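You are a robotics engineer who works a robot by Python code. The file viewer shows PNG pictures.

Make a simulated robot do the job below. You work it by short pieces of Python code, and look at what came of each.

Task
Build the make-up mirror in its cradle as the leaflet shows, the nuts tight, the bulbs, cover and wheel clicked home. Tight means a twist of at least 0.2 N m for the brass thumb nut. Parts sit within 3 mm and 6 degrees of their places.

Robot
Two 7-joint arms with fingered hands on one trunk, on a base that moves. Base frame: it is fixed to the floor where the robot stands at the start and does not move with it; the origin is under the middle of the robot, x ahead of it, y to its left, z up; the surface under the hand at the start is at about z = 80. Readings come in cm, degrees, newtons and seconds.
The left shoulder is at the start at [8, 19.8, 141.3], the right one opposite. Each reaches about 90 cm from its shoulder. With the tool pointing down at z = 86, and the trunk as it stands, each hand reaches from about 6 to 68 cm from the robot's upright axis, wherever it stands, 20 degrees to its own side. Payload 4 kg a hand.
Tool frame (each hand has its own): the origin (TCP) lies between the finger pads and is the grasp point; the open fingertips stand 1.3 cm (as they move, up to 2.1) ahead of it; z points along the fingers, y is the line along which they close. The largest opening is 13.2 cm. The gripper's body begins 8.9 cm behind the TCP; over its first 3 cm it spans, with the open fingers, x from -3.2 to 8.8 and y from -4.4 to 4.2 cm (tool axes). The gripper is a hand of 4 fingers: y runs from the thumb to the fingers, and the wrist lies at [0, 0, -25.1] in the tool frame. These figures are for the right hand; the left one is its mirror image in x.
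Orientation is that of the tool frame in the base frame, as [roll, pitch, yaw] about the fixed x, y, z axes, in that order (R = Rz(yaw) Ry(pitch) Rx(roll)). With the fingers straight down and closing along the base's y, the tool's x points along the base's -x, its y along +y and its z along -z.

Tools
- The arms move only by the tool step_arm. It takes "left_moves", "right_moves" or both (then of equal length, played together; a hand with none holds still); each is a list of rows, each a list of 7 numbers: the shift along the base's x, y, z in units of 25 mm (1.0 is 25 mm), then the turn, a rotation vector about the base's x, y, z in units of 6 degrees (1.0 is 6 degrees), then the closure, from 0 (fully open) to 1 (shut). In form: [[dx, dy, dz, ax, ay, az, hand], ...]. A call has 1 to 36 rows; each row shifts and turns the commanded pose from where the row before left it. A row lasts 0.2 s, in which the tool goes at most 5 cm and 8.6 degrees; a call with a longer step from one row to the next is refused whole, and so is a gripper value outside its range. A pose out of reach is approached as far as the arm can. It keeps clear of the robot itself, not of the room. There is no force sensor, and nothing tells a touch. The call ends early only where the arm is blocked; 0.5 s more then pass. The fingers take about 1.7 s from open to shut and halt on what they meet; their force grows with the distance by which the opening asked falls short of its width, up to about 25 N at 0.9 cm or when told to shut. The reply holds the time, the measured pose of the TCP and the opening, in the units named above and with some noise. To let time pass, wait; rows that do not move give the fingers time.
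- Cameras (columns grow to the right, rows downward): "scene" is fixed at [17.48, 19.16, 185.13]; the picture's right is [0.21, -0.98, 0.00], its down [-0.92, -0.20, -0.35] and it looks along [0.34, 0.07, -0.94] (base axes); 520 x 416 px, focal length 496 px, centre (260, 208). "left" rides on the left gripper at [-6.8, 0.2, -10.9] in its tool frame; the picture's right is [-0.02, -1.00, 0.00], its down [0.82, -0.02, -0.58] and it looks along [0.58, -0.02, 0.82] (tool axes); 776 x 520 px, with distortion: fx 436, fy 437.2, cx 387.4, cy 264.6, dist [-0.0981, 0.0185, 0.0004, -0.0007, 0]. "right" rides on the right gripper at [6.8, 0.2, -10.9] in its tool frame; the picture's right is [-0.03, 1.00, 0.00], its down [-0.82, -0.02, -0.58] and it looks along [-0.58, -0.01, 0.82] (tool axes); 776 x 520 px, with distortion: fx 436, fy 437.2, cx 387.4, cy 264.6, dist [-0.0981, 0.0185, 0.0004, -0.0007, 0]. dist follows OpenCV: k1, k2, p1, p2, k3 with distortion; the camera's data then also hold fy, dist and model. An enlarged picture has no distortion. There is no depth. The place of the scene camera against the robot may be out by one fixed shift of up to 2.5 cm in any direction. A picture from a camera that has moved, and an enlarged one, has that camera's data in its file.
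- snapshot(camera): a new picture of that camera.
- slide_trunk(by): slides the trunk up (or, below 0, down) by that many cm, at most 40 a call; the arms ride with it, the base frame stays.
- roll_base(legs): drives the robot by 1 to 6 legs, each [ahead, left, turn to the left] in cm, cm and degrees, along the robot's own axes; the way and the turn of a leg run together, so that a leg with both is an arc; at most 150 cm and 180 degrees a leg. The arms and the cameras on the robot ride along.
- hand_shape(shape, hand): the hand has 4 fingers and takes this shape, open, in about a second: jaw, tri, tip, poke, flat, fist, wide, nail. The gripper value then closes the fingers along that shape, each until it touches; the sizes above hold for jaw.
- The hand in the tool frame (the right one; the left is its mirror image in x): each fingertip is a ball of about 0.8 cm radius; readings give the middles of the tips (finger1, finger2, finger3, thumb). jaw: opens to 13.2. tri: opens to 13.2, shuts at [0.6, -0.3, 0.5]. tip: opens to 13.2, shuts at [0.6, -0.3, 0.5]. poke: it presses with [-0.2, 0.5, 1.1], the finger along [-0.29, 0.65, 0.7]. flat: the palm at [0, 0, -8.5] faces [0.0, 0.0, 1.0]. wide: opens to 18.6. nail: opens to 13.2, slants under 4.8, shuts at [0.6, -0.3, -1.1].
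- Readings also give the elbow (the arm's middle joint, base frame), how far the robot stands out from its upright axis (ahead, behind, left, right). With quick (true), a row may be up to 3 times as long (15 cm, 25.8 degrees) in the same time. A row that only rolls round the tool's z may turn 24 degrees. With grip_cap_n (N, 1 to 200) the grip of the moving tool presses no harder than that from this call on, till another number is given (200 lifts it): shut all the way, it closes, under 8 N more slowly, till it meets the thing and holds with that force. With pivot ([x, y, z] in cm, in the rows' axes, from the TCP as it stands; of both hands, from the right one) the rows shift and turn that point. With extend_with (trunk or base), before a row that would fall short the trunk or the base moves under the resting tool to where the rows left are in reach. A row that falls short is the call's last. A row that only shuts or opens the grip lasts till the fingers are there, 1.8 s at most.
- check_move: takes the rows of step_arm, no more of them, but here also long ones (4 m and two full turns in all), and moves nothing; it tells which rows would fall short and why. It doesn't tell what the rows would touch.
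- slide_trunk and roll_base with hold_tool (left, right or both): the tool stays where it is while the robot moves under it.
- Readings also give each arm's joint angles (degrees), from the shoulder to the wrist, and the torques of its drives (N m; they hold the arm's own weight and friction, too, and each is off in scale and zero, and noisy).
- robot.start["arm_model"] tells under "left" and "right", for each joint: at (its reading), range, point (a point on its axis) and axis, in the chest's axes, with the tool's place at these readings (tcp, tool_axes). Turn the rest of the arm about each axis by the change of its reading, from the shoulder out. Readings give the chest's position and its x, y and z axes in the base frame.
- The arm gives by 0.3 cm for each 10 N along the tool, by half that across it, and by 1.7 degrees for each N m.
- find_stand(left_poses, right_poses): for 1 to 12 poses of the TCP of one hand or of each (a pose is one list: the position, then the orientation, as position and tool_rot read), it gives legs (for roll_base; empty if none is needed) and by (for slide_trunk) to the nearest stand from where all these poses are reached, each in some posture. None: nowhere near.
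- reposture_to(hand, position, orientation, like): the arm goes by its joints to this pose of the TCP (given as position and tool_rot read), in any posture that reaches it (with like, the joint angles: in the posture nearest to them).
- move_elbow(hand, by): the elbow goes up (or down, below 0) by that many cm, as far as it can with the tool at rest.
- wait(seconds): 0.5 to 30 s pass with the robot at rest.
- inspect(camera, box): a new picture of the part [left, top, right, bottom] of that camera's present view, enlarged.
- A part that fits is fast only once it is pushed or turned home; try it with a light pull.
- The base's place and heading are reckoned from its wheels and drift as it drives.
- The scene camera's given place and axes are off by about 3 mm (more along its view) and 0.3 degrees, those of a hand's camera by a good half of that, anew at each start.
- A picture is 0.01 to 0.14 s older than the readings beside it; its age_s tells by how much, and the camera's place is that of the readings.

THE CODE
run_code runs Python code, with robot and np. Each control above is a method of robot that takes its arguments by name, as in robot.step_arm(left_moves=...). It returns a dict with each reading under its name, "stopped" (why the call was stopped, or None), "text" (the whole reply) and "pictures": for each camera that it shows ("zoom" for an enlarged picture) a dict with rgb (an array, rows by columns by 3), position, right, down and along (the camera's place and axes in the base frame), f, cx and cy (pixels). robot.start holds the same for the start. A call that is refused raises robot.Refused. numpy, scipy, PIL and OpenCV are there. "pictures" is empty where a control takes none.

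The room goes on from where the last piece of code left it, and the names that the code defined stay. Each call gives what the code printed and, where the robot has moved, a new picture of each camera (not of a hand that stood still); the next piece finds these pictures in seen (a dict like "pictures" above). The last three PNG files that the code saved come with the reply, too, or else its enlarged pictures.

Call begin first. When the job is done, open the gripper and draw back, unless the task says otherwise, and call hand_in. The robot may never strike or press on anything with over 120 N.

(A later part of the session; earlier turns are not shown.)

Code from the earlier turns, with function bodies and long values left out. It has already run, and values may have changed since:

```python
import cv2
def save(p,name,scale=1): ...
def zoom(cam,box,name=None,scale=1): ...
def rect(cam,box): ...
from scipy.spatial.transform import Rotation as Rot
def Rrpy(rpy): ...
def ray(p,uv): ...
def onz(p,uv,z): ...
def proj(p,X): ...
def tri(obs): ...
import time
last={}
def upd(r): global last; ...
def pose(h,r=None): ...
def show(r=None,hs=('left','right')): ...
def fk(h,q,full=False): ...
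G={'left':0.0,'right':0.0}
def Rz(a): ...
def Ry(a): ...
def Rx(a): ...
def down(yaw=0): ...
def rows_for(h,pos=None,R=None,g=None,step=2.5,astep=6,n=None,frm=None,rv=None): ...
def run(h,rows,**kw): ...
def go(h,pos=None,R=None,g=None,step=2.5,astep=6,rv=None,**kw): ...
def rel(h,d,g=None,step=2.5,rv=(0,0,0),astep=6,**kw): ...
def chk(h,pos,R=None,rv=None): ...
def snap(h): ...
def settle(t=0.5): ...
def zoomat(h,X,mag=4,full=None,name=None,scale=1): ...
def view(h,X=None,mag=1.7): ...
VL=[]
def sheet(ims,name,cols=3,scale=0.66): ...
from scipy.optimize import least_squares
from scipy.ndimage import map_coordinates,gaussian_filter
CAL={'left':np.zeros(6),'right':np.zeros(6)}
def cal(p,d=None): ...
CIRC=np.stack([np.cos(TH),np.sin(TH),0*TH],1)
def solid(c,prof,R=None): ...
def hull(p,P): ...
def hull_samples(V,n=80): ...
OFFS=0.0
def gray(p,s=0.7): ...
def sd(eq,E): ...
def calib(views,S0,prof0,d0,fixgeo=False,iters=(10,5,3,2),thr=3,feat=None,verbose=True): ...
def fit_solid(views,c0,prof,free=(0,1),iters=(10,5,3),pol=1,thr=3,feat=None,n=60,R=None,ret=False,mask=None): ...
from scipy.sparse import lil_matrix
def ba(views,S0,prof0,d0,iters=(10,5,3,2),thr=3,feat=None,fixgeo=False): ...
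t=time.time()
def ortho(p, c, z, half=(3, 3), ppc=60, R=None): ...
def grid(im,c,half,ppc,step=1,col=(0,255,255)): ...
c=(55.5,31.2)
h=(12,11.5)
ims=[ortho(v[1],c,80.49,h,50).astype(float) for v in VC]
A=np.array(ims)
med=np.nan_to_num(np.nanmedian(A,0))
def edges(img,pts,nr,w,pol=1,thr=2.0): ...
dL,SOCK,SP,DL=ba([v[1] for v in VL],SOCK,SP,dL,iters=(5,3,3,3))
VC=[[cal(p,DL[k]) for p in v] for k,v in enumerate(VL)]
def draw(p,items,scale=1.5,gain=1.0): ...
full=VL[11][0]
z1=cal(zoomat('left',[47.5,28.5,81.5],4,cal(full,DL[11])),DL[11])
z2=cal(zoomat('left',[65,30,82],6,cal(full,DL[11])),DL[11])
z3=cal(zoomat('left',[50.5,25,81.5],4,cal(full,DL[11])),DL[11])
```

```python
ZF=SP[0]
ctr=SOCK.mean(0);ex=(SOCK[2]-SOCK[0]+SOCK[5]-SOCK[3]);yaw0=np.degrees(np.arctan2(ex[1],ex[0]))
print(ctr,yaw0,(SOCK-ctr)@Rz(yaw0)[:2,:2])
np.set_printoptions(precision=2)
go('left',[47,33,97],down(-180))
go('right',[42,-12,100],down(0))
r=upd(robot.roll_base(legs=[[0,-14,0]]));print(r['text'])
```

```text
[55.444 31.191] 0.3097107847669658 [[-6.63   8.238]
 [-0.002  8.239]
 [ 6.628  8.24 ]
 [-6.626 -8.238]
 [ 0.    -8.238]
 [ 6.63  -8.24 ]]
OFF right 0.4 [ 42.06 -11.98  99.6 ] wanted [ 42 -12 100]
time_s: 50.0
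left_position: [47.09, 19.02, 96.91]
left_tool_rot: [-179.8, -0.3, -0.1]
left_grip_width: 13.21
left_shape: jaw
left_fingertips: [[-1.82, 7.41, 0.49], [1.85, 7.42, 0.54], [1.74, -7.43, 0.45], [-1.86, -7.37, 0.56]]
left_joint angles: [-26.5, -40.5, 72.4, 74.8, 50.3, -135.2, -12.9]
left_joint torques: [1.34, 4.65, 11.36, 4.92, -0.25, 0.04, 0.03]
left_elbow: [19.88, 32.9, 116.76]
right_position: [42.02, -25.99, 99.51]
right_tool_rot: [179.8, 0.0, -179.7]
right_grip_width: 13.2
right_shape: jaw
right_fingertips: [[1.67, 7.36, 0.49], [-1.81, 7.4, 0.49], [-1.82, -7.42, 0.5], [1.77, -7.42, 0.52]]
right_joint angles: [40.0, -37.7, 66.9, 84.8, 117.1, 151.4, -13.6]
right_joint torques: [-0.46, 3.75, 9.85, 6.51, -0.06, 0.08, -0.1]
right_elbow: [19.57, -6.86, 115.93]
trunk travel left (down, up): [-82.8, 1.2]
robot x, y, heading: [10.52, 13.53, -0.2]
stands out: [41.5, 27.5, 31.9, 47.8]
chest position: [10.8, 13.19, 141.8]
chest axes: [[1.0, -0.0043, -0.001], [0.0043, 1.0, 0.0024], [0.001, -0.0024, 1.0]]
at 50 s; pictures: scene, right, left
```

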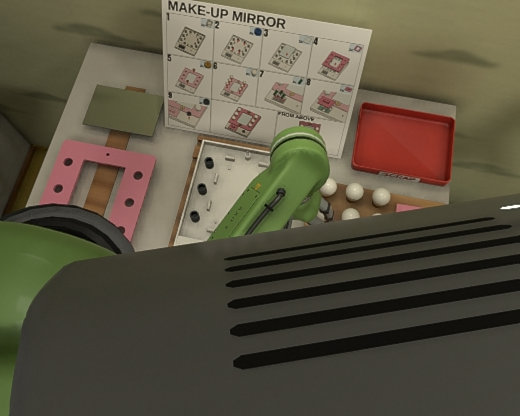

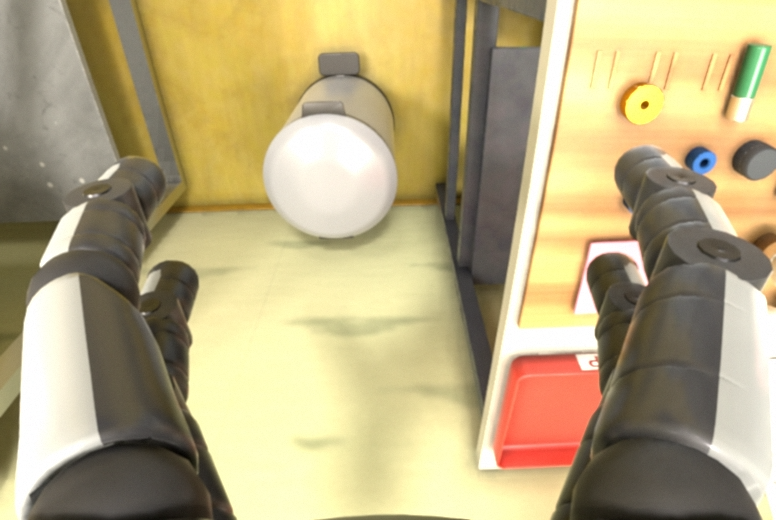

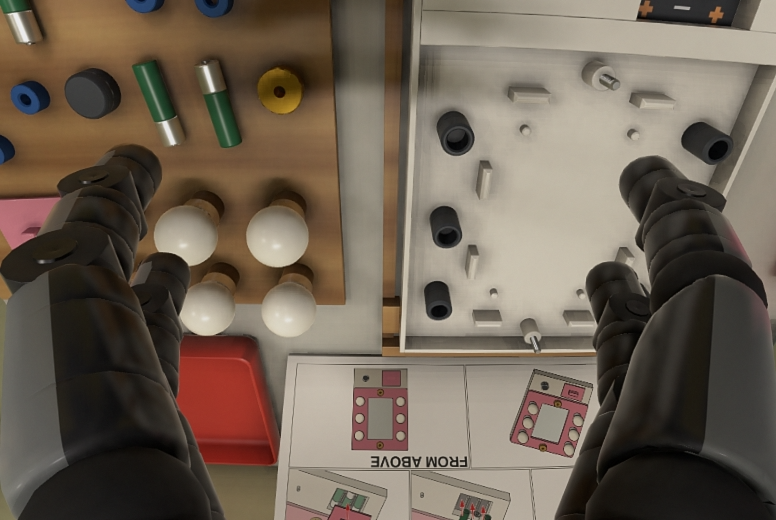

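```python
SK=np.array([[-6.628,8.239],[0,8.239],[6.628,8.239],[-6.628,-8.239],[0,-8.239],[6.628,-8.239]])
SKP=[(SP[2],0),(SP[2],SP[1]-SP[0])]
def toS(P): return (np.array(P)-np.r_[55.444,31.178,0][:len(P)])@Rz(0.30)[:len(P),:len(P)]
PEG=np.array([toS(p) for p in [(62.08,34.82),(62.12,27.58),(48.79,34.77),(48.83,27.52)]]);print(PEG,toS((65.72,31.22)),toS((45.17,31.12)))
SH=np.array([55.444,31.19,80.63,0,0,0.31])
def Rs(s): return Rot.from_euler('xyz',s[3:6],degrees=True).as_matrix()
def W(s,P): return np.array(P,float)@Rs(s).T+s[:3]
def locate(views,s0=None,iters=(12,5,3),sig=(1,1,.3,.15,.15,1),use=range(6),quiet=False):
    if isinstance(views,dict): views=[views]
    views=[cal(p) for p in views]
    imgs=[np.log(gray(p)+20)*60 for p in views]
    s0=np.array(SH if s0 is None else s0,float);s=s0.copy();s0[3:5]=0
    for w in iters:
        obs=[]
        for k,q in enumerate(views):
            ww=w*max(1,q['f']/700)
            for j in use:
                P=W(s,solid([*SK[j],0],SKP))
                if np.min((P-q['position'])@q['along'])<3: continue
                V,eq=hull(q,P);pts,nr=hull_samples(V,50);E,ok,m=edges(imgs[k],pts,nr,ww,1,4)
                if len(E)>30: obs.append((k,j,E))
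        if not obs: print('no sockets');return None
        f=max(0.4,w/6)
        def res(x):
            e=np.concatenate([sd(hull(views[k],W(x,solid([*SK[j],0],SKP)))[1],E) for k,j,E in obs])
            return np.r_[np.sign(e)*f*np.sqrt(np.log1p((e/f)**2))/0.8,(x-s0)/np.array(sig)]
        o=least_squares(res,s,x_scale=0.1,max_nfev=15);s=o.x
    if not quiet: print('shell',np.round(s,3).tolist(),'sockets',[j for k,j,E in obs],'res',round(np.median(np.abs(o.fun[:-6]))*.8,2))
    return s
def snapc(h='left'):
    p=snap(h);p['cam']=h;return p
go('left',[50,30,93],down(-180));settle()
SH=locate(snapc(),iters=(20,12,5,3))
for d in [(0,0,0),(.05,0,0),(.05,0,0),(.05,0,0),(-.05,0,0),(-.05,0,0),(-.05,0,0),(0,.05,0),(0,.05,0),(0,-.05,0),(0,-.05,0),(0,0,-.05),(0,0,-.05)]:
    run('left',[list(np.r_[np.array(d)/2.5,0,0,0,0.])]);print(d,last['left_position'],last['left_tool_rot'],end=' ');settle();print(last['left_position'],end=' ');locate(snapc())
```

```text
[[ 6.65  3.61]
 [ 6.66 -3.63]
 [-6.64  3.63]
 [-6.63 -3.62]] [10.28 -0.01] [-10.27  -0.  ]
OFF left 0.31 [49.79 30.22 92.94] wanted [50 30 93]
shell [55.453, 31.372, 80.536, -0.014, -0.035, 0.501] sockets [0, 1, 2, 3, 4, 5] res 0.15
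(0, 0, 0) [49.79, 30.21, 92.95] [179.8, -0.2, -0.2] [49.79, 30.21, 92.95] shell [55.463, 31.371, 80.534, -0.015, -0.035, 0.501] sockets [0, 1, 2, 3, 4, 5] res 0.15
(0.05, 0, 0) [50.08, 30.1, 93.17] [179.8, -0.2, -0.2] [50.07, 30.1, 93.16] shell [55.434, 31.369, 80.614, -0.007, -0.045, 0.459] sockets [0, 1, 2, 3, 4, 5] res 0.14
(0.05, 0, 0) [50.06, 30.28, 93.02] [179.8, -0.2, -0.2] [50.03, 30.32, 93.07] shell [55.472, 31.374, 80.585, -0.007, -0.057, 0.504] sockets [0, 1, 2, 3, 4, 5] res 0.15
(0.05, 0, 0) [50.26, 30.22, 93.06] [179.8, -0.2, -0.2] [50.25, 30.21, 93.05] shell [55.424, 31.392, 80.619, 0.027, -0.085, 0.481] sockets [0, 1, 2, 3, 4, 5] res 0.14
(-0.05, 0, 0) [50.25, 30.21, 93.05] [179.8, -0.2, -0.2] [50.25, 30.21, 93.05] shell [55.425, 31.391, 80.62, 0.027, -0.083, 0.482] sockets [0, 1, 2, 3, 4, 5] res 0.16
(-0.05, 0, 0) [49.86, 30.28, 92.92] [179.8, -0.2, -0.1] [50.08, 30.15, 92.9] shell [55.369, 31.293, 80.606, -0.051, -0.063, 0.452] sockets [0, 1, 2, 3, 4, 5] res 0.15
(-0.05, 0, 0) [50.05, 30.2, 92.85] [179.8, -0.2, -0.2] [50.05, 30.2, 92.85] shell [55.367, 31.294, 80.602, -0.048, -0.063, 0.45] sockets [0, 1, 2, 3, 4, 5] res 0.15
(0, 0.05, 0) [50.04, 30.34, 92.97] [179.8, -0.2, -0.2] [50.04, 30.34, 92.97] shell [55.412, 31.291, 80.654, 0.001, -0.114, 0.332] sockets [0, 1, 2, 3, 4, 5] res 0.15
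(0, 0.05, 0) [50.02, 30.39, 92.92] [179.8, -0.2, -0.2] [50.01, 30.39, 92.92] shell [55.412, 31.285, 80.66, -0.0, -0.115, 0.33] sockets [0, 1, 2, 3, 4, 5] res 0.15
(0, -0.05, 0) [50.01, 30.33, 92.98] [179.8, -0.2, -0.1] [50.01, 30.34, 92.97] shell [55.409, 31.29, 80.657, 0.002, -0.107, 0.33] sockets [0, 1, 2, 3, 4, 5] res 0.16
(0, -0.05, 0) [49.99, 30.29, 92.92] [179.9, -0.2, -0.2] [49.82, 30.22, 92.97] shell [55.36, 31.358, 80.516, 0.028, -0.08, 0.33] sockets [0, 1, 2, 3, 4, 5] res 0.15
(0, 0, -0.05) [49.82, 30.22, 92.96] [179.8, -0.2, -0.2] [49.82, 30.22, 92.96] shell [55.352, 31.357, 80.516, 0.026, -0.078, 0.33] sockets [0, 1, 2, 3, 4, 5] res 0.15
(0, 0, -0.05) [49.82, 30.22, 92.97] [179.8, -0.2, -0.2] [49.82, 30.22, 92.96] shell [55.352, 31.359, 80.516, 0.025, -0.076, 0.33] sockets [0, 1, 2, 3, 4, 5] res 0.16
at 65 s; pictures: scene, left
```

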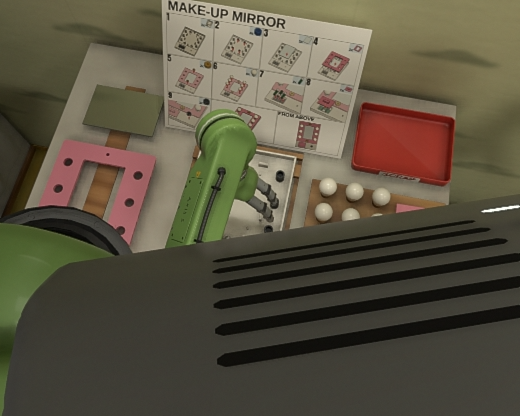

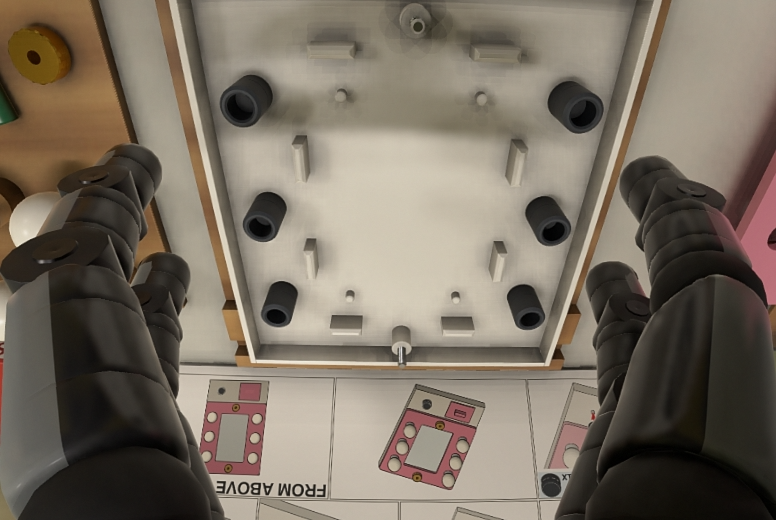

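```python
CAMT=np.array([-6.8,0.2,-10.9])
def camS(p,s):
    p=cal(p);Rc=np.array([p['right'],p['down'],p['along']]).T
    return (p['position']-s[:3])@Rs(s),Rs(s).T@Rc
np.set_printoptions(precision=3)
rec=[]
for d in [(0,0,0),(.05,0,0),(.05,0,0),(.05,0,0),(.05,0,0),(-.05,0,0),(-.05,0,0),(-.05,0,0),(0,.05,0),(0,.05,0),(0,-.05,0),(0,-.05,0),(0,0,-.05),(0,0,-.05),(0,0,.1)]:
    run('left',[list(np.r_[np.array(d)/2.5,0,0,0,0.])]);settle();p=snapc();s=locate(p,quiet=True)
    pp,RR=pose('left');c,Rc=camS(p,s)
    rec.append(((p['position']-pp)@RR,RR.T@np.array([p['right'],p['down'],p['along']]).T))
    print(d,pp,'cam',p['position'],'true',c,'fk',fk('left',last['left_joint angles'])[0],last['chest position'])
print(np.array([r[0] for r in rec]));print(np.mean([r[1] for r in rec],0))
```

```text
(0, 0, 0) [49.82 30.22 92.97] cam [ 42.98  30.12 103.75] true [-12.347  -1.207  23.291] fk [49.774 30.228 93.087] [10.86, 13.65, 141.42]
(0.05, 0, 0) [49.82 30.22 92.96] cam [ 42.98  30.12 103.75] true [-12.349  -1.207  23.29 ] fk [49.774 30.228 93.087] [10.86, 13.65, 141.42]
(0.05, 0, 0) [49.88 30.23 92.97] cam [ 43.11  30.18 103.91] true [-12.273  -1.195  23.299] fk [49.803 30.308 93.088] [10.86, 13.65, 141.42]
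(0.05, 0, 0) [50.06 30.3  92.93] cam [ 43.11  30.17 103.9 ] true [-12.187  -1.217  23.253] fk [49.97  30.224 93.077] [10.86, 13.65, 141.42]
(0.05, 0, 0) [50.06 30.3  92.93] cam [ 43.11  30.17 103.9 ] true [-12.188  -1.222  23.251] fk [49.965 30.224 93.073] [10.86, 13.65, 141.42]
(-0.05, 0, 0) [50.06 30.3  92.93] cam [ 43.11  30.17 103.9 ] true [-12.185  -1.218  23.252] fk [49.965 30.224 93.073] [10.86, 13.65, 141.42]
(-0.05, 0, 0) [50.06 30.3  92.93] cam [ 43.11  30.17 103.9 ] true [-12.187  -1.219  23.251] fk [49.965 30.224 93.073] [10.86, 13.65, 141.42]
(-0.05, 0, 0) [50.06 30.3  92.93] cam [ 43.11  30.17 103.9 ] true [-12.186  -1.22   23.251] fk [49.965 30.224 93.073] [10.86, 13.65, 141.42]
(0, 0.05, 0) [50.06 30.3  92.93] cam [ 43.11  30.17 103.9 ] true [-12.188  -1.222  23.251] fk [49.965 30.224 93.073] [10.86, 13.65, 141.42]
(0, 0.05, 0) [50.07 30.33 92.9 ] cam [ 43.15  30.17 103.72] true [-12.234  -1.137  23.174] fk [49.835 30.361 92.929] [10.86, 13.65, 141.42]
(0, -0.05, 0) [50.07 30.32 92.9 ] cam [ 43.15  30.17 103.72] true [-12.23   -1.141  23.177] fk [49.798 30.365 92.875] [10.86, 13.65, 141.42]
(0, -0.05, 0) [50.06 30.27 92.95] cam [ 43.15  30.12 103.77] true [-12.24   -1.196  23.227] fk [49.826 30.293 92.947] [10.86, 13.65, 141.42]
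(0, 0, -0.05) [50.06 30.27 92.95] cam [ 43.15  30.12 103.77] true [-12.238  -1.193  23.229] fk [49.826 30.293 92.947] [10.86, 13.65, 141.42]
(0, 0, -0.05) [49.93 30.11 92.77] cam [ 43.17  29.97 103.79] true [-12.244  -1.303  23.155] fk [49.805 30.172 92.875] [10.86, 13.65, 141.42]
(0, 0, 0.1) [49.9  30.15 92.82] cam [ 43.14  30.02 103.84] true [-12.271  -1.252  23.211] fk [49.801 30.255 92.946] [10.86, 13.65, 141.42]
[[ -6.802   0.162 -10.803]
 [ -6.802   0.162 -10.813]
 [ -6.732   0.112 -10.963]
 [ -6.911   0.193 -10.994]
 [ -6.911   0.193 -10.994]
 [ -6.911   0.193 -10.994]
 [ -6.911   0.193 -10.994]
 [ -6.911   0.193 -10.994]
 [ -6.911   0.193 -10.994]
 [ -6.882   0.222 -10.843]
 [ -6.882   0.212 -10.843]
 [ -6.872   0.212 -10.843]
 [ -6.872   0.212 -10.843]
 [ -6.721   0.202 -11.043]
 [ -6.721   0.192 -11.043]]
[[-0.025  0.816  0.577]
 [-1.    -0.02  -0.016]
 [-0.001 -0.577  0.817]]
at 78 s; pictures: scene
```

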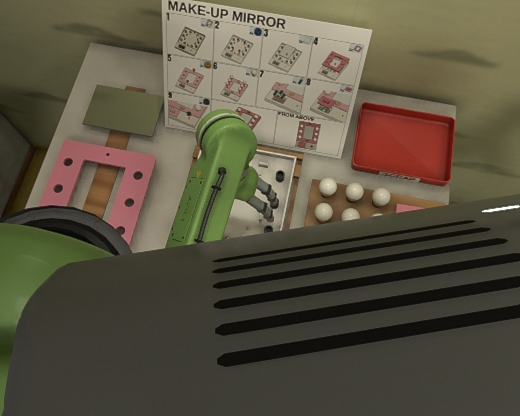

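```python
np.set_printoptions(precision=2)
RCT=np.mean([r[1] for r in rec],0);U,_,Vt=np.linalg.svd(RCT);RCT=U@Vt
CMD={h:list(pose(h)) for h in('left','right')}
CMD['left'][0]=np.array([49.93,30.22,92.92])
def resync(h): CMD[h]=list(pose(h))
def run(h,rows,**kw):
    r=None
    for i in range(0,len(rows),36):
        ch=rows[i:i+36]
        r=upd(robot.step_arm(**{h+'_moves':ch},**kw))
        G[h]=ch[-1][6]
        for w in ch:
            dR=Rot.from_rotvec(np.radians(np.array(w[3:6])*6)).as_matrix()
            CMD[h][0]=CMD[h][0]+np.array(w[:3])*2.5;CMD[h][1]=dR@CMD[h][1]
        if r['stopped']: print('STOPPED',h,r['stopped']);resync(h);break
    return r
def go(h,pos=None,R=None,g=None,step=2.5,astep=6,rv=None,free=True,n=None,**kw):
    r=run(h,rows_for(h,pos,R,g,step,astep,rv=rv,frm=CMD[h],n=n),**kw)
    p,Rm=pose(h);e=p-CMD[h][0];ea=np.degrees(Rot.from_matrix(Rm@CMD[h][1].T).as_rotvec())
    if free and np.linalg.norm(e)<0.5 and np.linalg.norm(ea)<1.5:
        if ADAPT[0]>0:
            CMD[h][0]=CMD[h][0]+ADAPT[0]*e;CMD[h][1]=Rot.from_rotvec(np.radians(ADAPT[0]*ea)).as_matrix()@CMD[h][1]
    elif free: print('OFF',h,e,ea,[l for l in r['text'].split('\n') if ':' not in l or 'row' in l])
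    return r
ADAPT=[0.25]
def rel(h,d=(0,0,0),g=None,step=2.5,rv=(0,0,0),astep=6,**kw):
    return go(h,CMD[h][0]+np.array(d,float),None,g,step,astep,rv=rv,**kw)
def err(h='left'):
    p,Rm=pose(h);return p-CMD[h][0],np.degrees(Rot.from_matrix(Rm@CMD[h][1].T).as_rotvec())
def chk(h,pos,R=None,rv=None):
    return robot.check_move(**{h+'_moves':rows_for(h,pos,R,rv=rv,step=4,astep=8,frm=CMD[h])})['text']
def ok(h,pos,R=None,rv=None):
    c=chk(h,pos,R,rv)
    if not c.startswith('every'): print('NO',pos,c)
    return c.startswith('every')
VP=[]
go('left',[48,24,96],down(-180))
for pos,R in [([42,8,93],down(-180)),([43,-3,93],down(-180)),([48,1,95],down(-225)),([48,10,94],down(-270)),([50,18,93],Rx(-15)@down(-270))]:
    if ok('left',pos,R):
        go('left',pos,R);VP.append(view('left',[47,3,81],1.6));print(err());show(hs=['left'])
sheet([v[0] for v in VP],'a.png',cols=2,scale=1)
```

```text
(array([ 0.06, -0.11, -0.13]), array([-0.08,  0.15,  0.3 ]))
left [42.08, 7.86, 92.82] [179.9, 0.2, 0.4] w 13.21 q [-47.3, -32.5, 68.2, 65.8, 45.2, -126.9, 3.0]
t 82.0 stopped None
(array([ 0.12, -0.06, -0.12]), array([ 0.22, -0.08, -0.07]))
left [43.11, -3.07, 92.85] [-179.7, -0.1, -0.1] w 13.21 q [-56.2, -8.5, 60.4, 46.7, 42.0, -122.3, 8.6]
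t 84.1 stopped None
(array([ 0.  ,  0.  , -0.08]), array([-0.11, -0.  ,  0.17]))
left [48.0, 1.0, 94.9] [179.9, -0.1, -44.8] w 13.21 q [-47.6, -8.0, 57.8, 54.3, 47.8, -131.1, -39.3]
t 86.7 stopped None
(array([ 0.14,  0.14, -0.08]), array([0.02, 0.08, 0.2 ]))
left [48.17, 10.2, 93.9] [179.9, 0.0, -89.8] w 13.21 q [-38.0, -19.8, 55.5, 71.6, 51.9, -137.0, -89.7]
t 89.3 stopped None
(array([-0.09,  0.01, -0.03]), array([ 0.03, -0.14,  0.19]))
left [49.92, 18.04, 92.95] [-179.8, -15.0, -89.8] w 13.21 q [-15.4, -27.8, 50.4, 84.0, 59.9, -127.4, -115.4]
t 91.1 stopped None
at 91 s; pictures: scene, left, a.png
```

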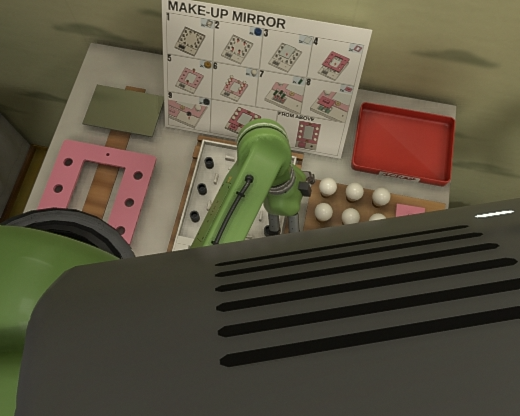

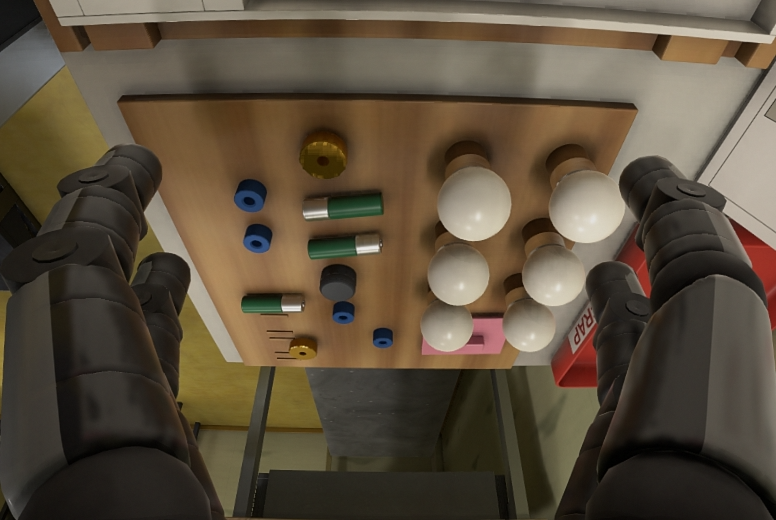

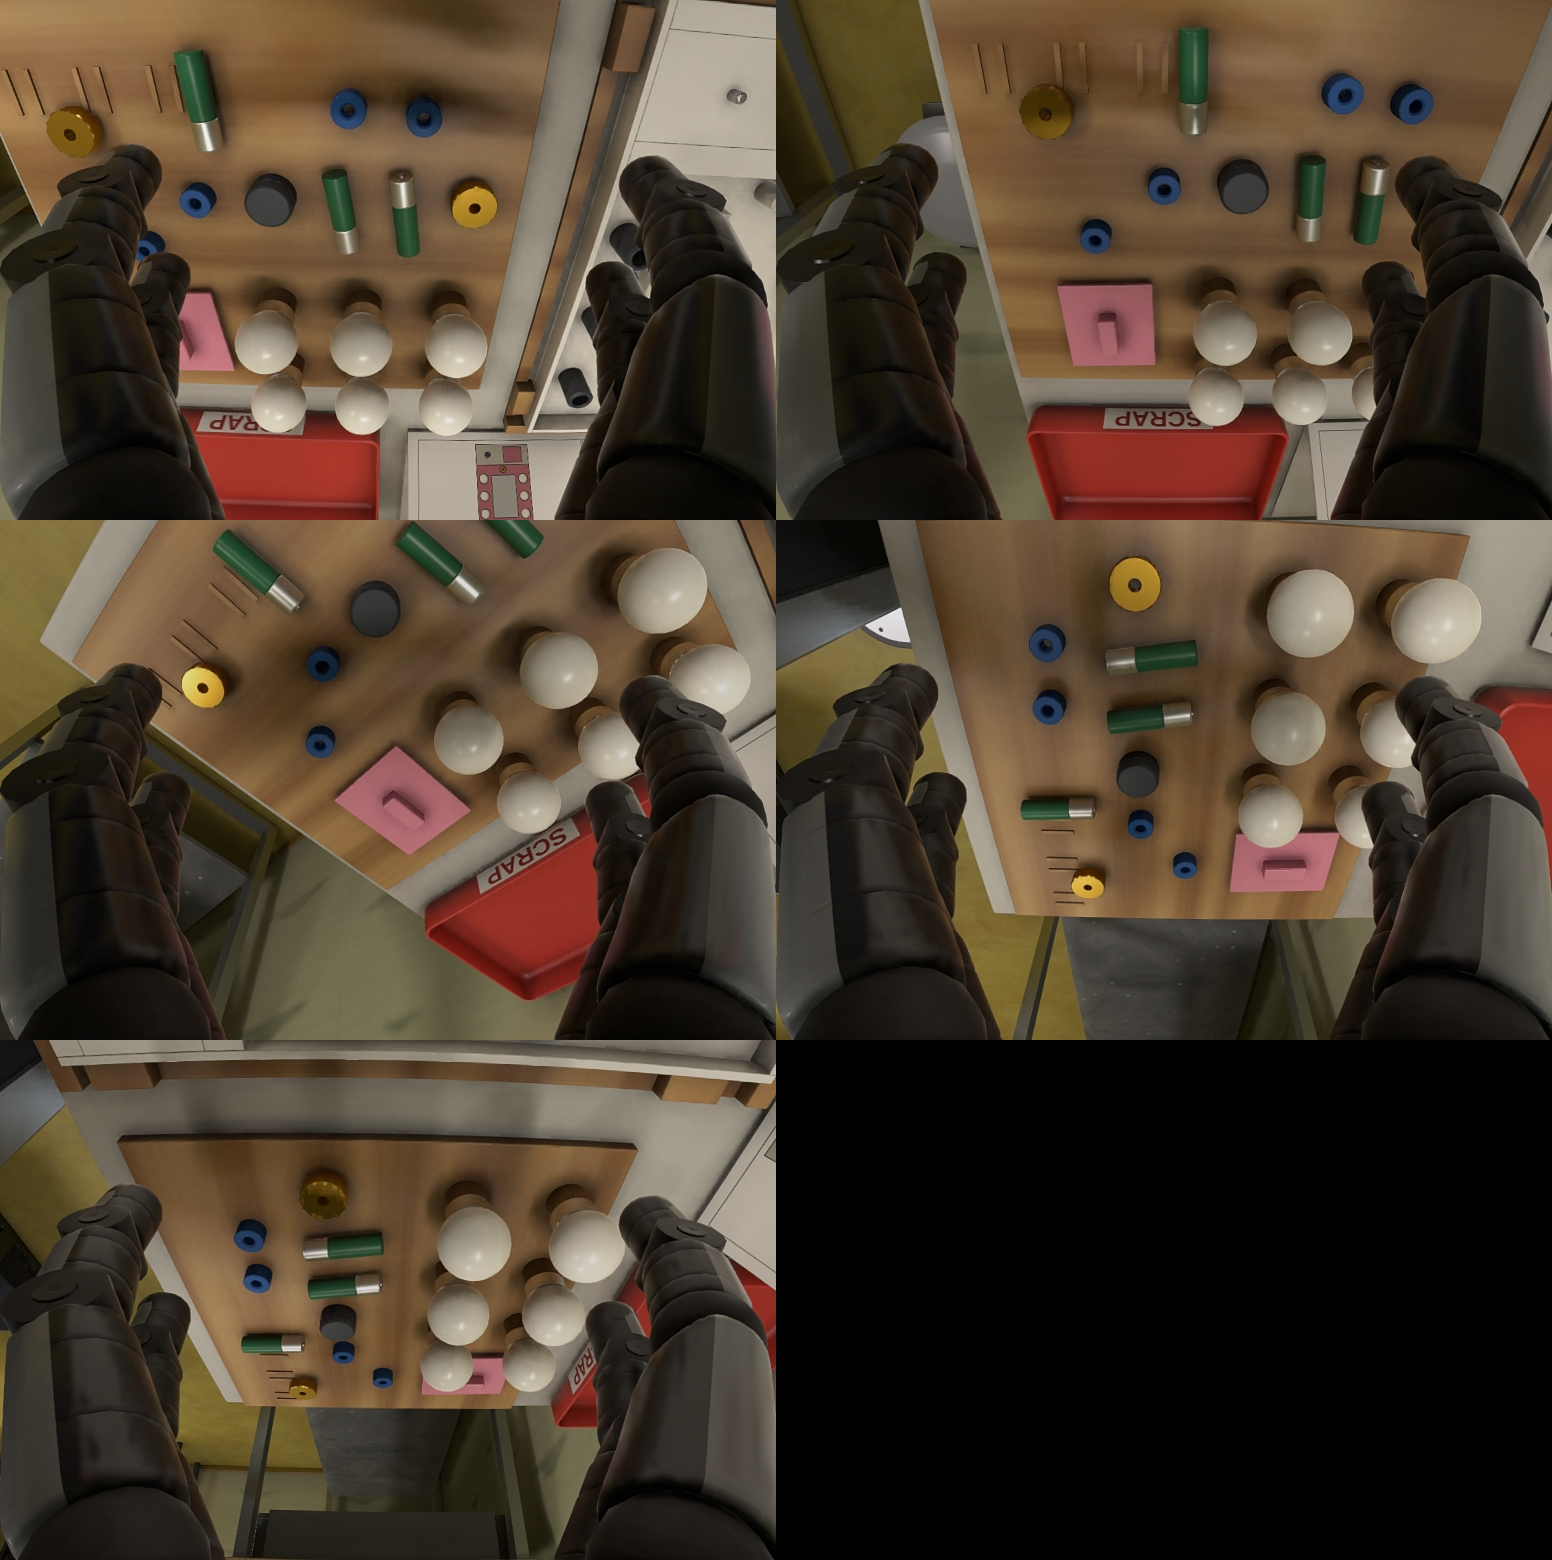

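```python
def fblue(p):
    a=gaussian_filter(p['rgb'].astype(float),(0.7,0.7,0));return (a[...,0]-a[...,2])
def fitgen(views,model,x0,feat,iters=(10,5,3),pol=1,thr=3,n=60,prior=None,mask=None,minpts=15,ret=False):
    # model(x)-> list of point sets (convex solids)
    views=[cal(p) for p in views];imgs=[feat(p) for p in views];x=np.array(x0,float);x00=x.copy()
    for w in iters:
        obs=[];M=model(x)
        for k,q in enumerate(views):
            for j,P in enumerate(M):
                if np.min((P-q['position'])@q['along'])<3: continue
                V,eq=hull(q,P);pts,nr=hull_samples(V,n)
                if mask is not None:
                    m=mask(pts,nr,q);pts,nr=pts[m],nr[m]
                if len(pts)==0: continue
                E,okk,m=edges(imgs[k],pts,nr,w*max(1,q['f']/700),pol,thr/max(1,q['f']/1400))
                if len(E)>=minpts: obs.append((k,j,E))
        if not obs: print('nothing found');return None
        def res(xx):
            M=model(xx);out=[]
            for k,j,E in obs:
                f=max(0.4,w/6)*max(1,views[k]['f']/1000)
                e=sd(hull(views[k],M[j])[1],E);out.append(np.sign(e)*np.sqrt(np.log1p((e/f)**2))*0.6)
            if prior is not None: out.append((xx-x00)/np.array(prior))
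            return np.concatenate(out)
        o=least_squares(res,x,x_scale=0.1,max_nfev=20);x=o.x
    M=model(x);e=np.concatenate([sd(hull(views[k],M[j])[1],E) for k,j,E in obs])
    if ret: return x,round(float(np.median(np.abs(e))),2),len(e)
    return x
f0=[cal(v[0]) for v in VP]
sp0=[tri([(f0[0],a),(f0[4],b)])[0] for a,b in [((424,117),(250,195)),((349,108),(257,238)),((197,200),(343,313))]]+[tri([(f0[1],(320,236)),(f0[4],(383,338))])[0]]
print(np.array(sp0))
x0=np.r_[np.array(sp0)[:,:2].ravel(),80.4,81.3,0.9]
x,e,n=fitgen([v[1] for v in VP],lambda x:[solid([*x[2*j:2*j+2],0],[(x[10],x[8]),(x[10],x[9])]) for j in range(4)],x0,fblue,ret=True)
print(x,e,n)
SPC=x[:8].reshape(4,2);spz=x[8:]
full=VP[4][0]
a=zoomat('left',[*SPC[0],81],6,cal(full));b=zoom('left',[285,120,415,207]);c=zoom('left',[285,255,415,342]);d=zoom('left',[235,285,365,372]);e=zoom('left',[415,130,620,267]);f=zoom('left',[400,290,530,377])
sheet([a,b,c,d,e,f],'a.png',2,1)
```

```text
[[41.7   9.73 81.44]
 [41.36  5.88 81.46]
 [46.76 -3.05 81.51]
 [50.18 -7.14 81.48]]
[41.69  9.73 41.38  5.87 46.8  -3.08 50.17 -7.13 80.9  81.97  0.9 ] 0.39 926
at 91 s; pictures: a.png
```

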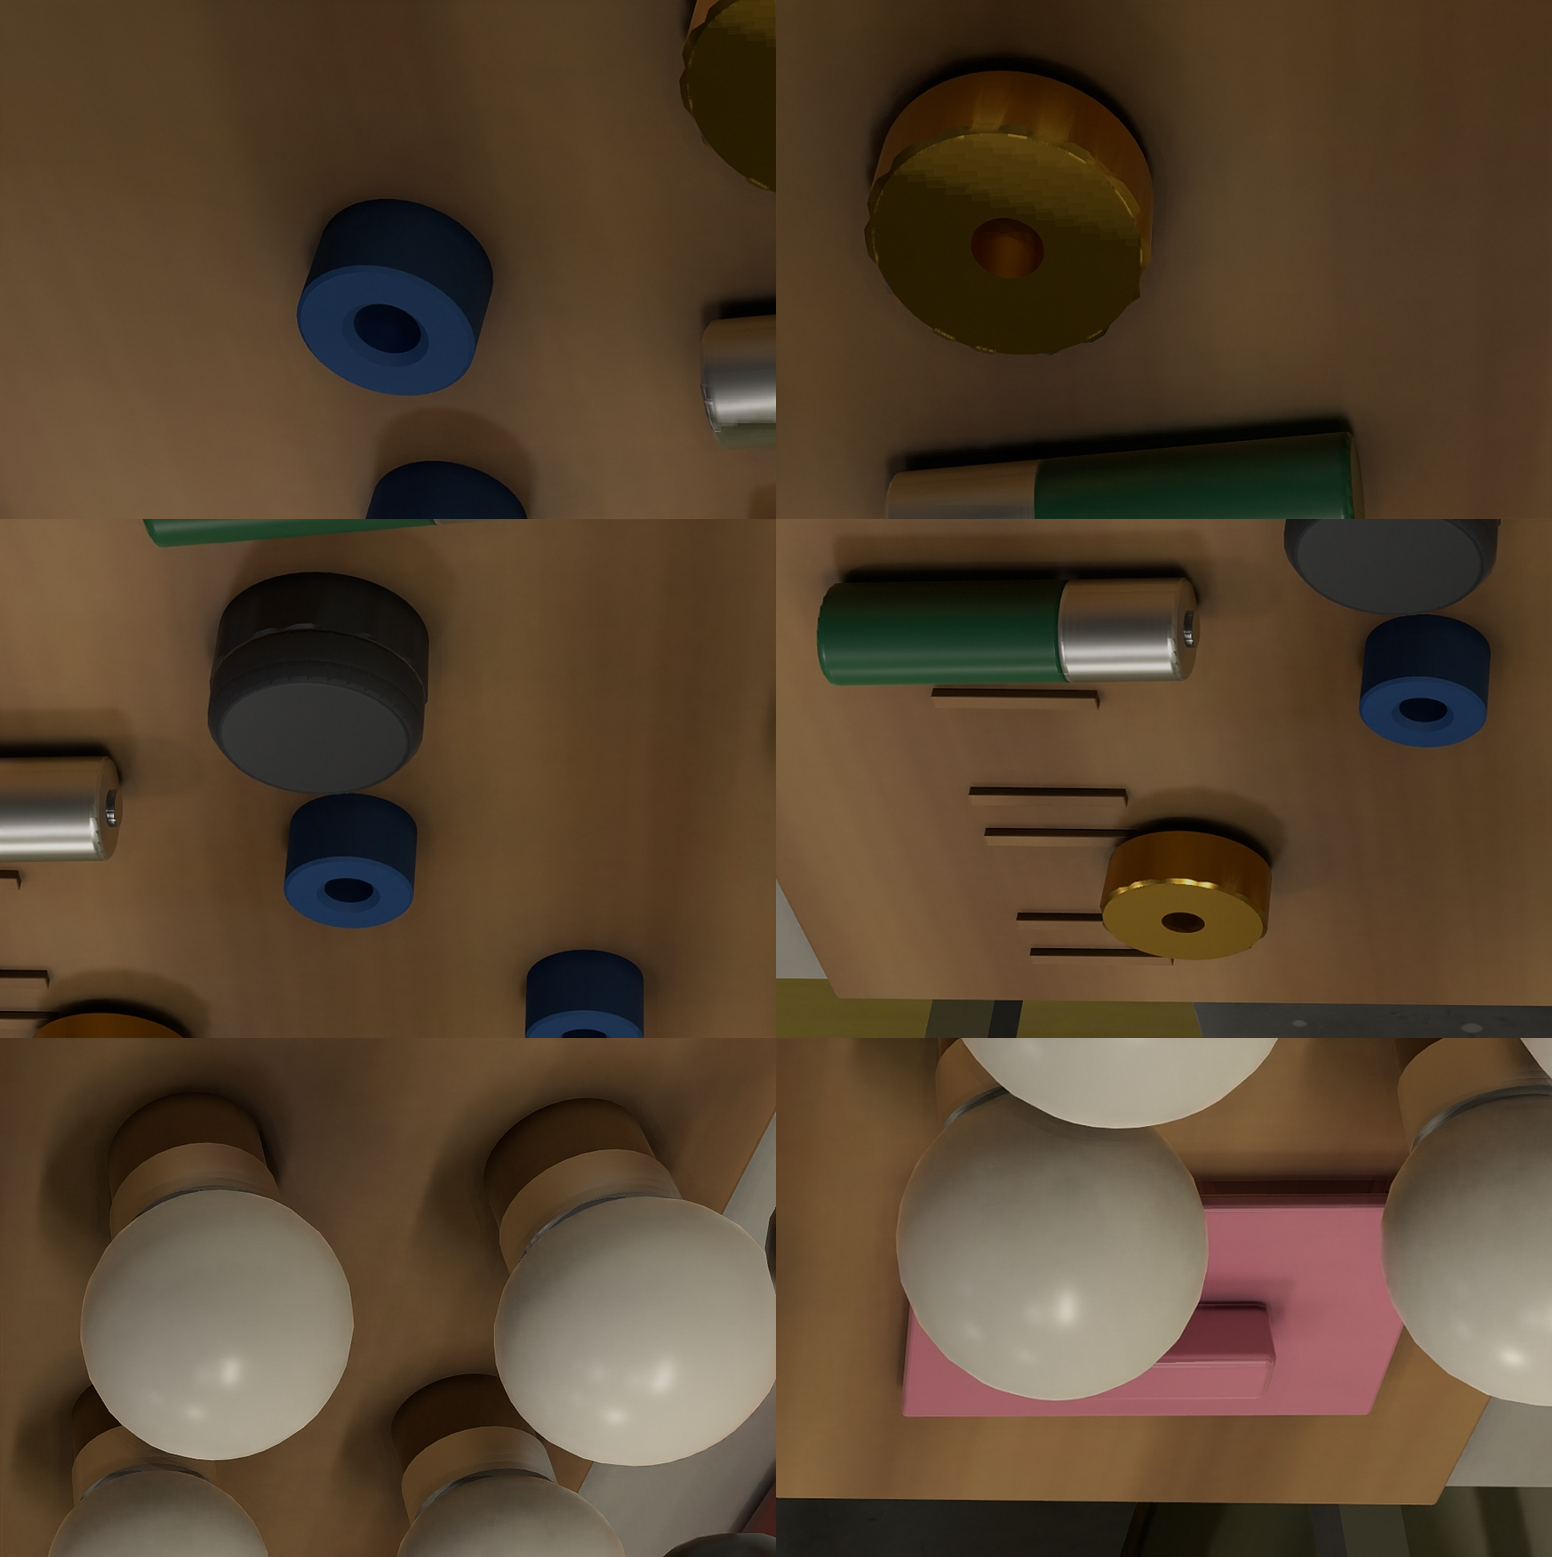

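```python
go('left',[44,12,94],down(-180))
def grip(g,h='left',**kw):
    r=run(h,[[0,0,0,0,0,0,float(g)]],**kw);return r
ims=[]
for shp in ['tip','nail']:
    r=upd(robot.hand_shape(shape=shp,hand='left'));G['left']=0
    print(shp,r['left_grip_width'],r['left_fingertips'])
    for g in [0.4,0.64,0.72,0.8,0.87,0.95]:
        grip(g);settle();print(g,last['left_grip_width'],last['left_fingertips'])
        if g in(0.72,0.87): ims.append(snap('left'))
sheet(ims,'a.png',2,1)
print(err())
```

```text
tip 13.21 [[-1.82, 7.41, 0.49], [1.85, 7.42, 0.54], [1.74, -7.43, 0.45], [-1.86, -7.37, 0.56]]
0.4 8.0 [[-1.89, 4.66, 0.58], [1.76, 4.7, 0.47], [1.84, -4.62, 0.48], [-1.73, -4.8, 0.64]]
0.64 4.62 [[-1.73, 3.25, 0.56], [1.76, 3.23, 0.57], [1.84, -3.22, 0.49], [-1.84, -3.09, 0.53]]
0.72 3.75 [[-1.77, 2.58, 0.5], [1.83, 2.58, 0.54], [1.69, -2.58, 0.49], [-1.75, -2.6, 0.45]]
0.8 2.58 [[-1.85, 2.13, 0.48], [1.73, 2.2, 0.52], [1.83, -2.08, 0.5], [-1.82, -2.08, 0.56]]
0.87 1.8 [[-1.77, 1.64, 0.4], [1.76, 1.61, 0.46], [1.83, -1.59, 0.49], [-1.82, -1.67, 0.56]]
0.95 0.79 [[-1.79, 1.08, 0.5], [1.84, 1.1, 0.52], [1.82, -1.12, 0.5], [-1.82, -1.09, 0.49]]
nail 12.17 [[-1.83, 7.19, 0.58], [1.79, 7.18, 0.61], [1.76, -7.13, 0.65], [-1.77, -7.33, 0.51]]
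0.4 7.77 [[-1.77, 4.75, 0.5], [1.85, 4.73, 0.49], [1.81, -4.73, 0.57], [-1.77, -4.79, 0.51]]
0.64 4.83 [[-1.75, 3.15, -1.11], [1.82, 3.24, -1.05], [1.86, -3.17, -1.08], [-1.73, -3.19, -1.16]]
0.72 3.6 [[-1.83, 2.61, -1.1], [1.85, 2.58, -1.13], [1.84, -2.67, -1.08], [-1.78, -2.66, -0.99]]
0.8 2.54 [[-1.85, 2.09, -0.98], [1.77, 2.13, -1.08], [1.82, -2.09, -1.04], [-1.77, -2.08, -1.16]]
0.87 1.64 [[-1.74, 1.58, -1.14], [1.83, 1.58, -1.09], [1.81, -1.62, -1.08], [-1.81, -1.59, -1.05]]
0.95 0.69 [[-1.79, 1.09, -1.12], [1.78, 1.1, -1.07], [1.77, -1.13, -1.04], [-1.81, -1.07, -1.1]]
(array([-0.07, -0.04, -0.01]), array([ 0.05,  0.15, -0.2 ]))
at 117 s; pictures: scene, left, a.png
```

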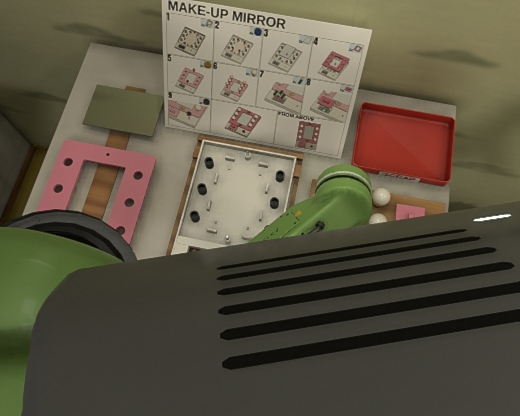

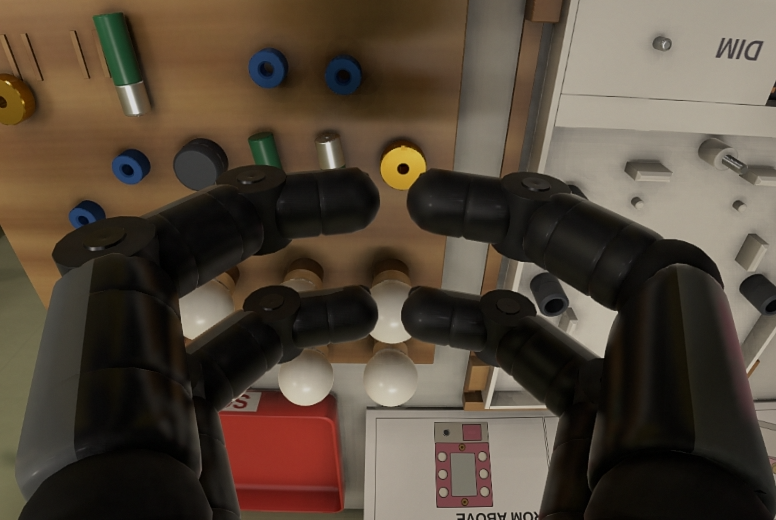

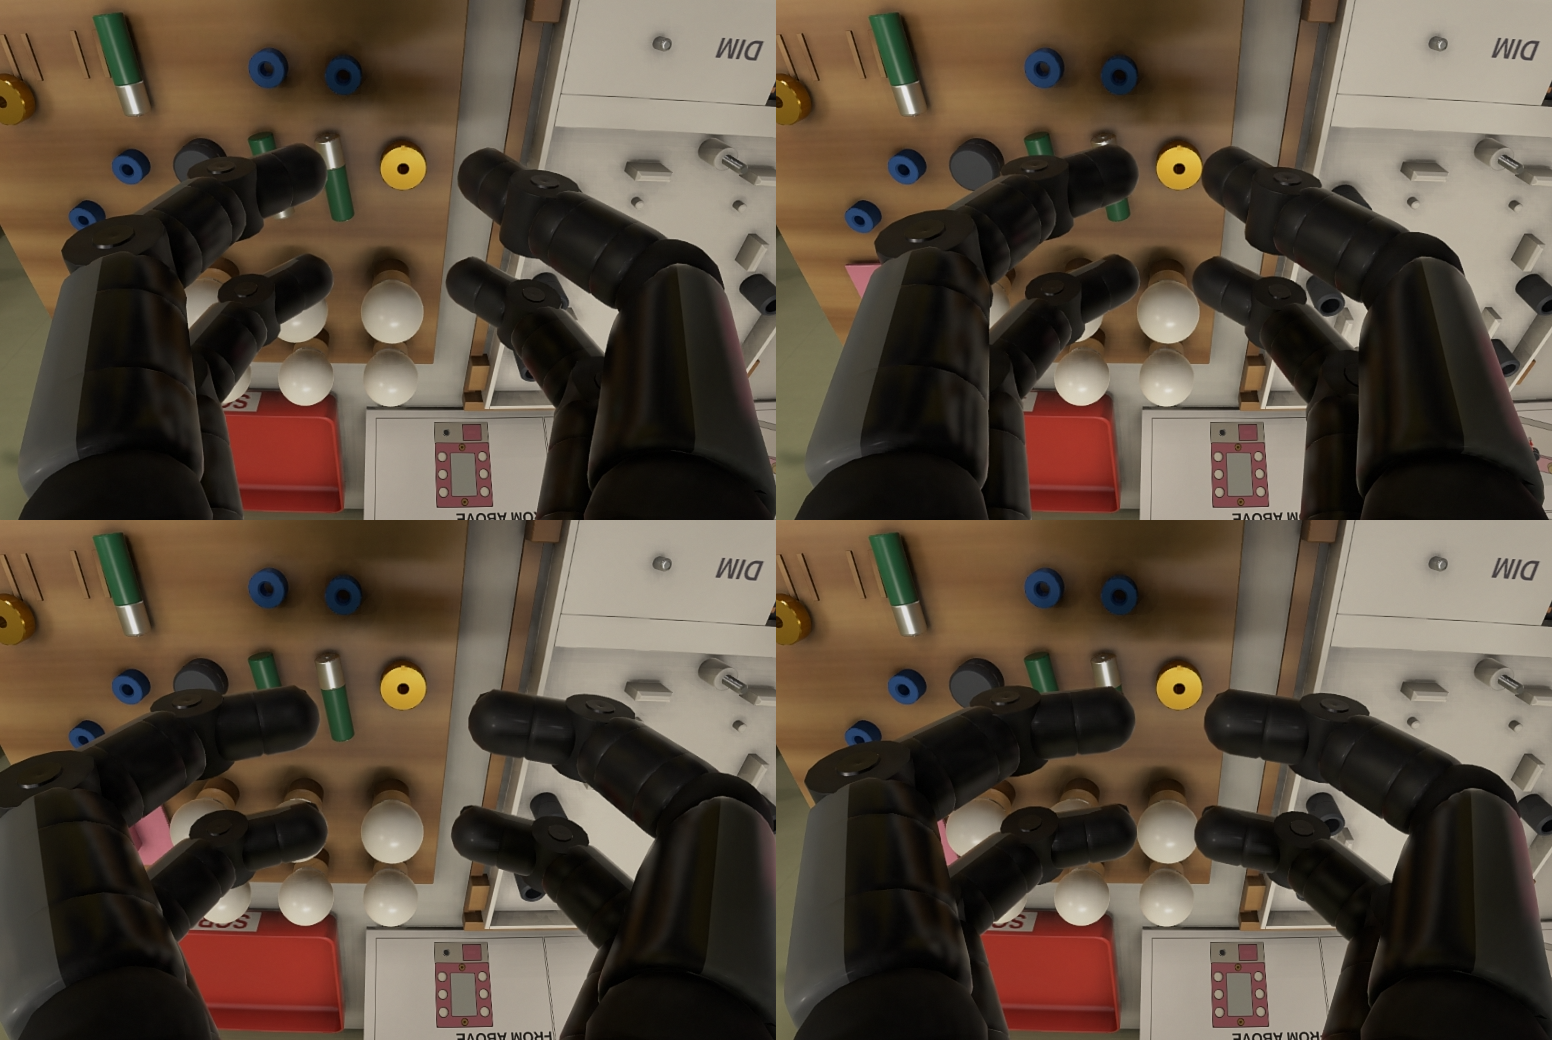

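```python
ims=[];FI={}
for shp in ['jaw','tri']:
    r=upd(robot.hand_shape(shape=shp,hand='left'));G['left']=0
    for g in [0.2,0.72,0.87,1.0]:
        grip(g);settle();print(shp,g,last['left_grip_width'],last['left_fingertips'])
        FI[shp,g]=snap('left')
        if g in(0.2,0.87): ims.append(FI[shp,g])
sheet(ims,'a.png',2,1)
```

```text
jaw 0.2 10.52 [[-1.8, 6.12, 0.5], [1.84, 6.12, 0.5], [1.77, -5.95, 0.63], [-1.84, -6.08, 0.62]]
jaw 0.72 3.59 [[-1.85, 2.62, 0.49], [1.83, 2.6, 0.51], [1.85, -2.68, 0.55], [-1.84, -2.59, 0.46]]
jaw 0.87 1.86 [[-1.83, 1.66, 0.53], [1.78, 1.73, 0.52], [1.78, -1.63, 0.49], [-1.75, -1.72, 0.47]]
jaw 1.0 0.03 [[-1.71, 0.49, 0.44], [1.81, 0.65, 0.33], [1.73, -0.45, 0.53], [-1.83, -0.37, 0.34]]
tri 0.2 10.46 [[-1.79, 5.98, 0.44], [1.78, 5.98, 0.44], [1.83, -6.08, 0.54], [-1.81, -6.17, 0.47]]
tri 0.72 3.72 [[-1.83, 2.59, 0.53], [1.76, 2.67, 0.47], [1.77, -2.54, 0.5], [-1.87, -2.67, 0.5]]
tri 0.87 1.66 [[-1.84, 1.72, 0.48], [1.84, 1.57, 0.42], [1.78, -1.7, 0.46], [-1.79, -1.65, 0.56]]
tri 1.0 0.0 [[-1.77, 0.45, 0.47], [1.76, 0.52, 0.33], [1.81, -0.41, 0.49], [-1.8, -0.39, 0.44]]
at 135 s; pictures: scene, left, a.png
```

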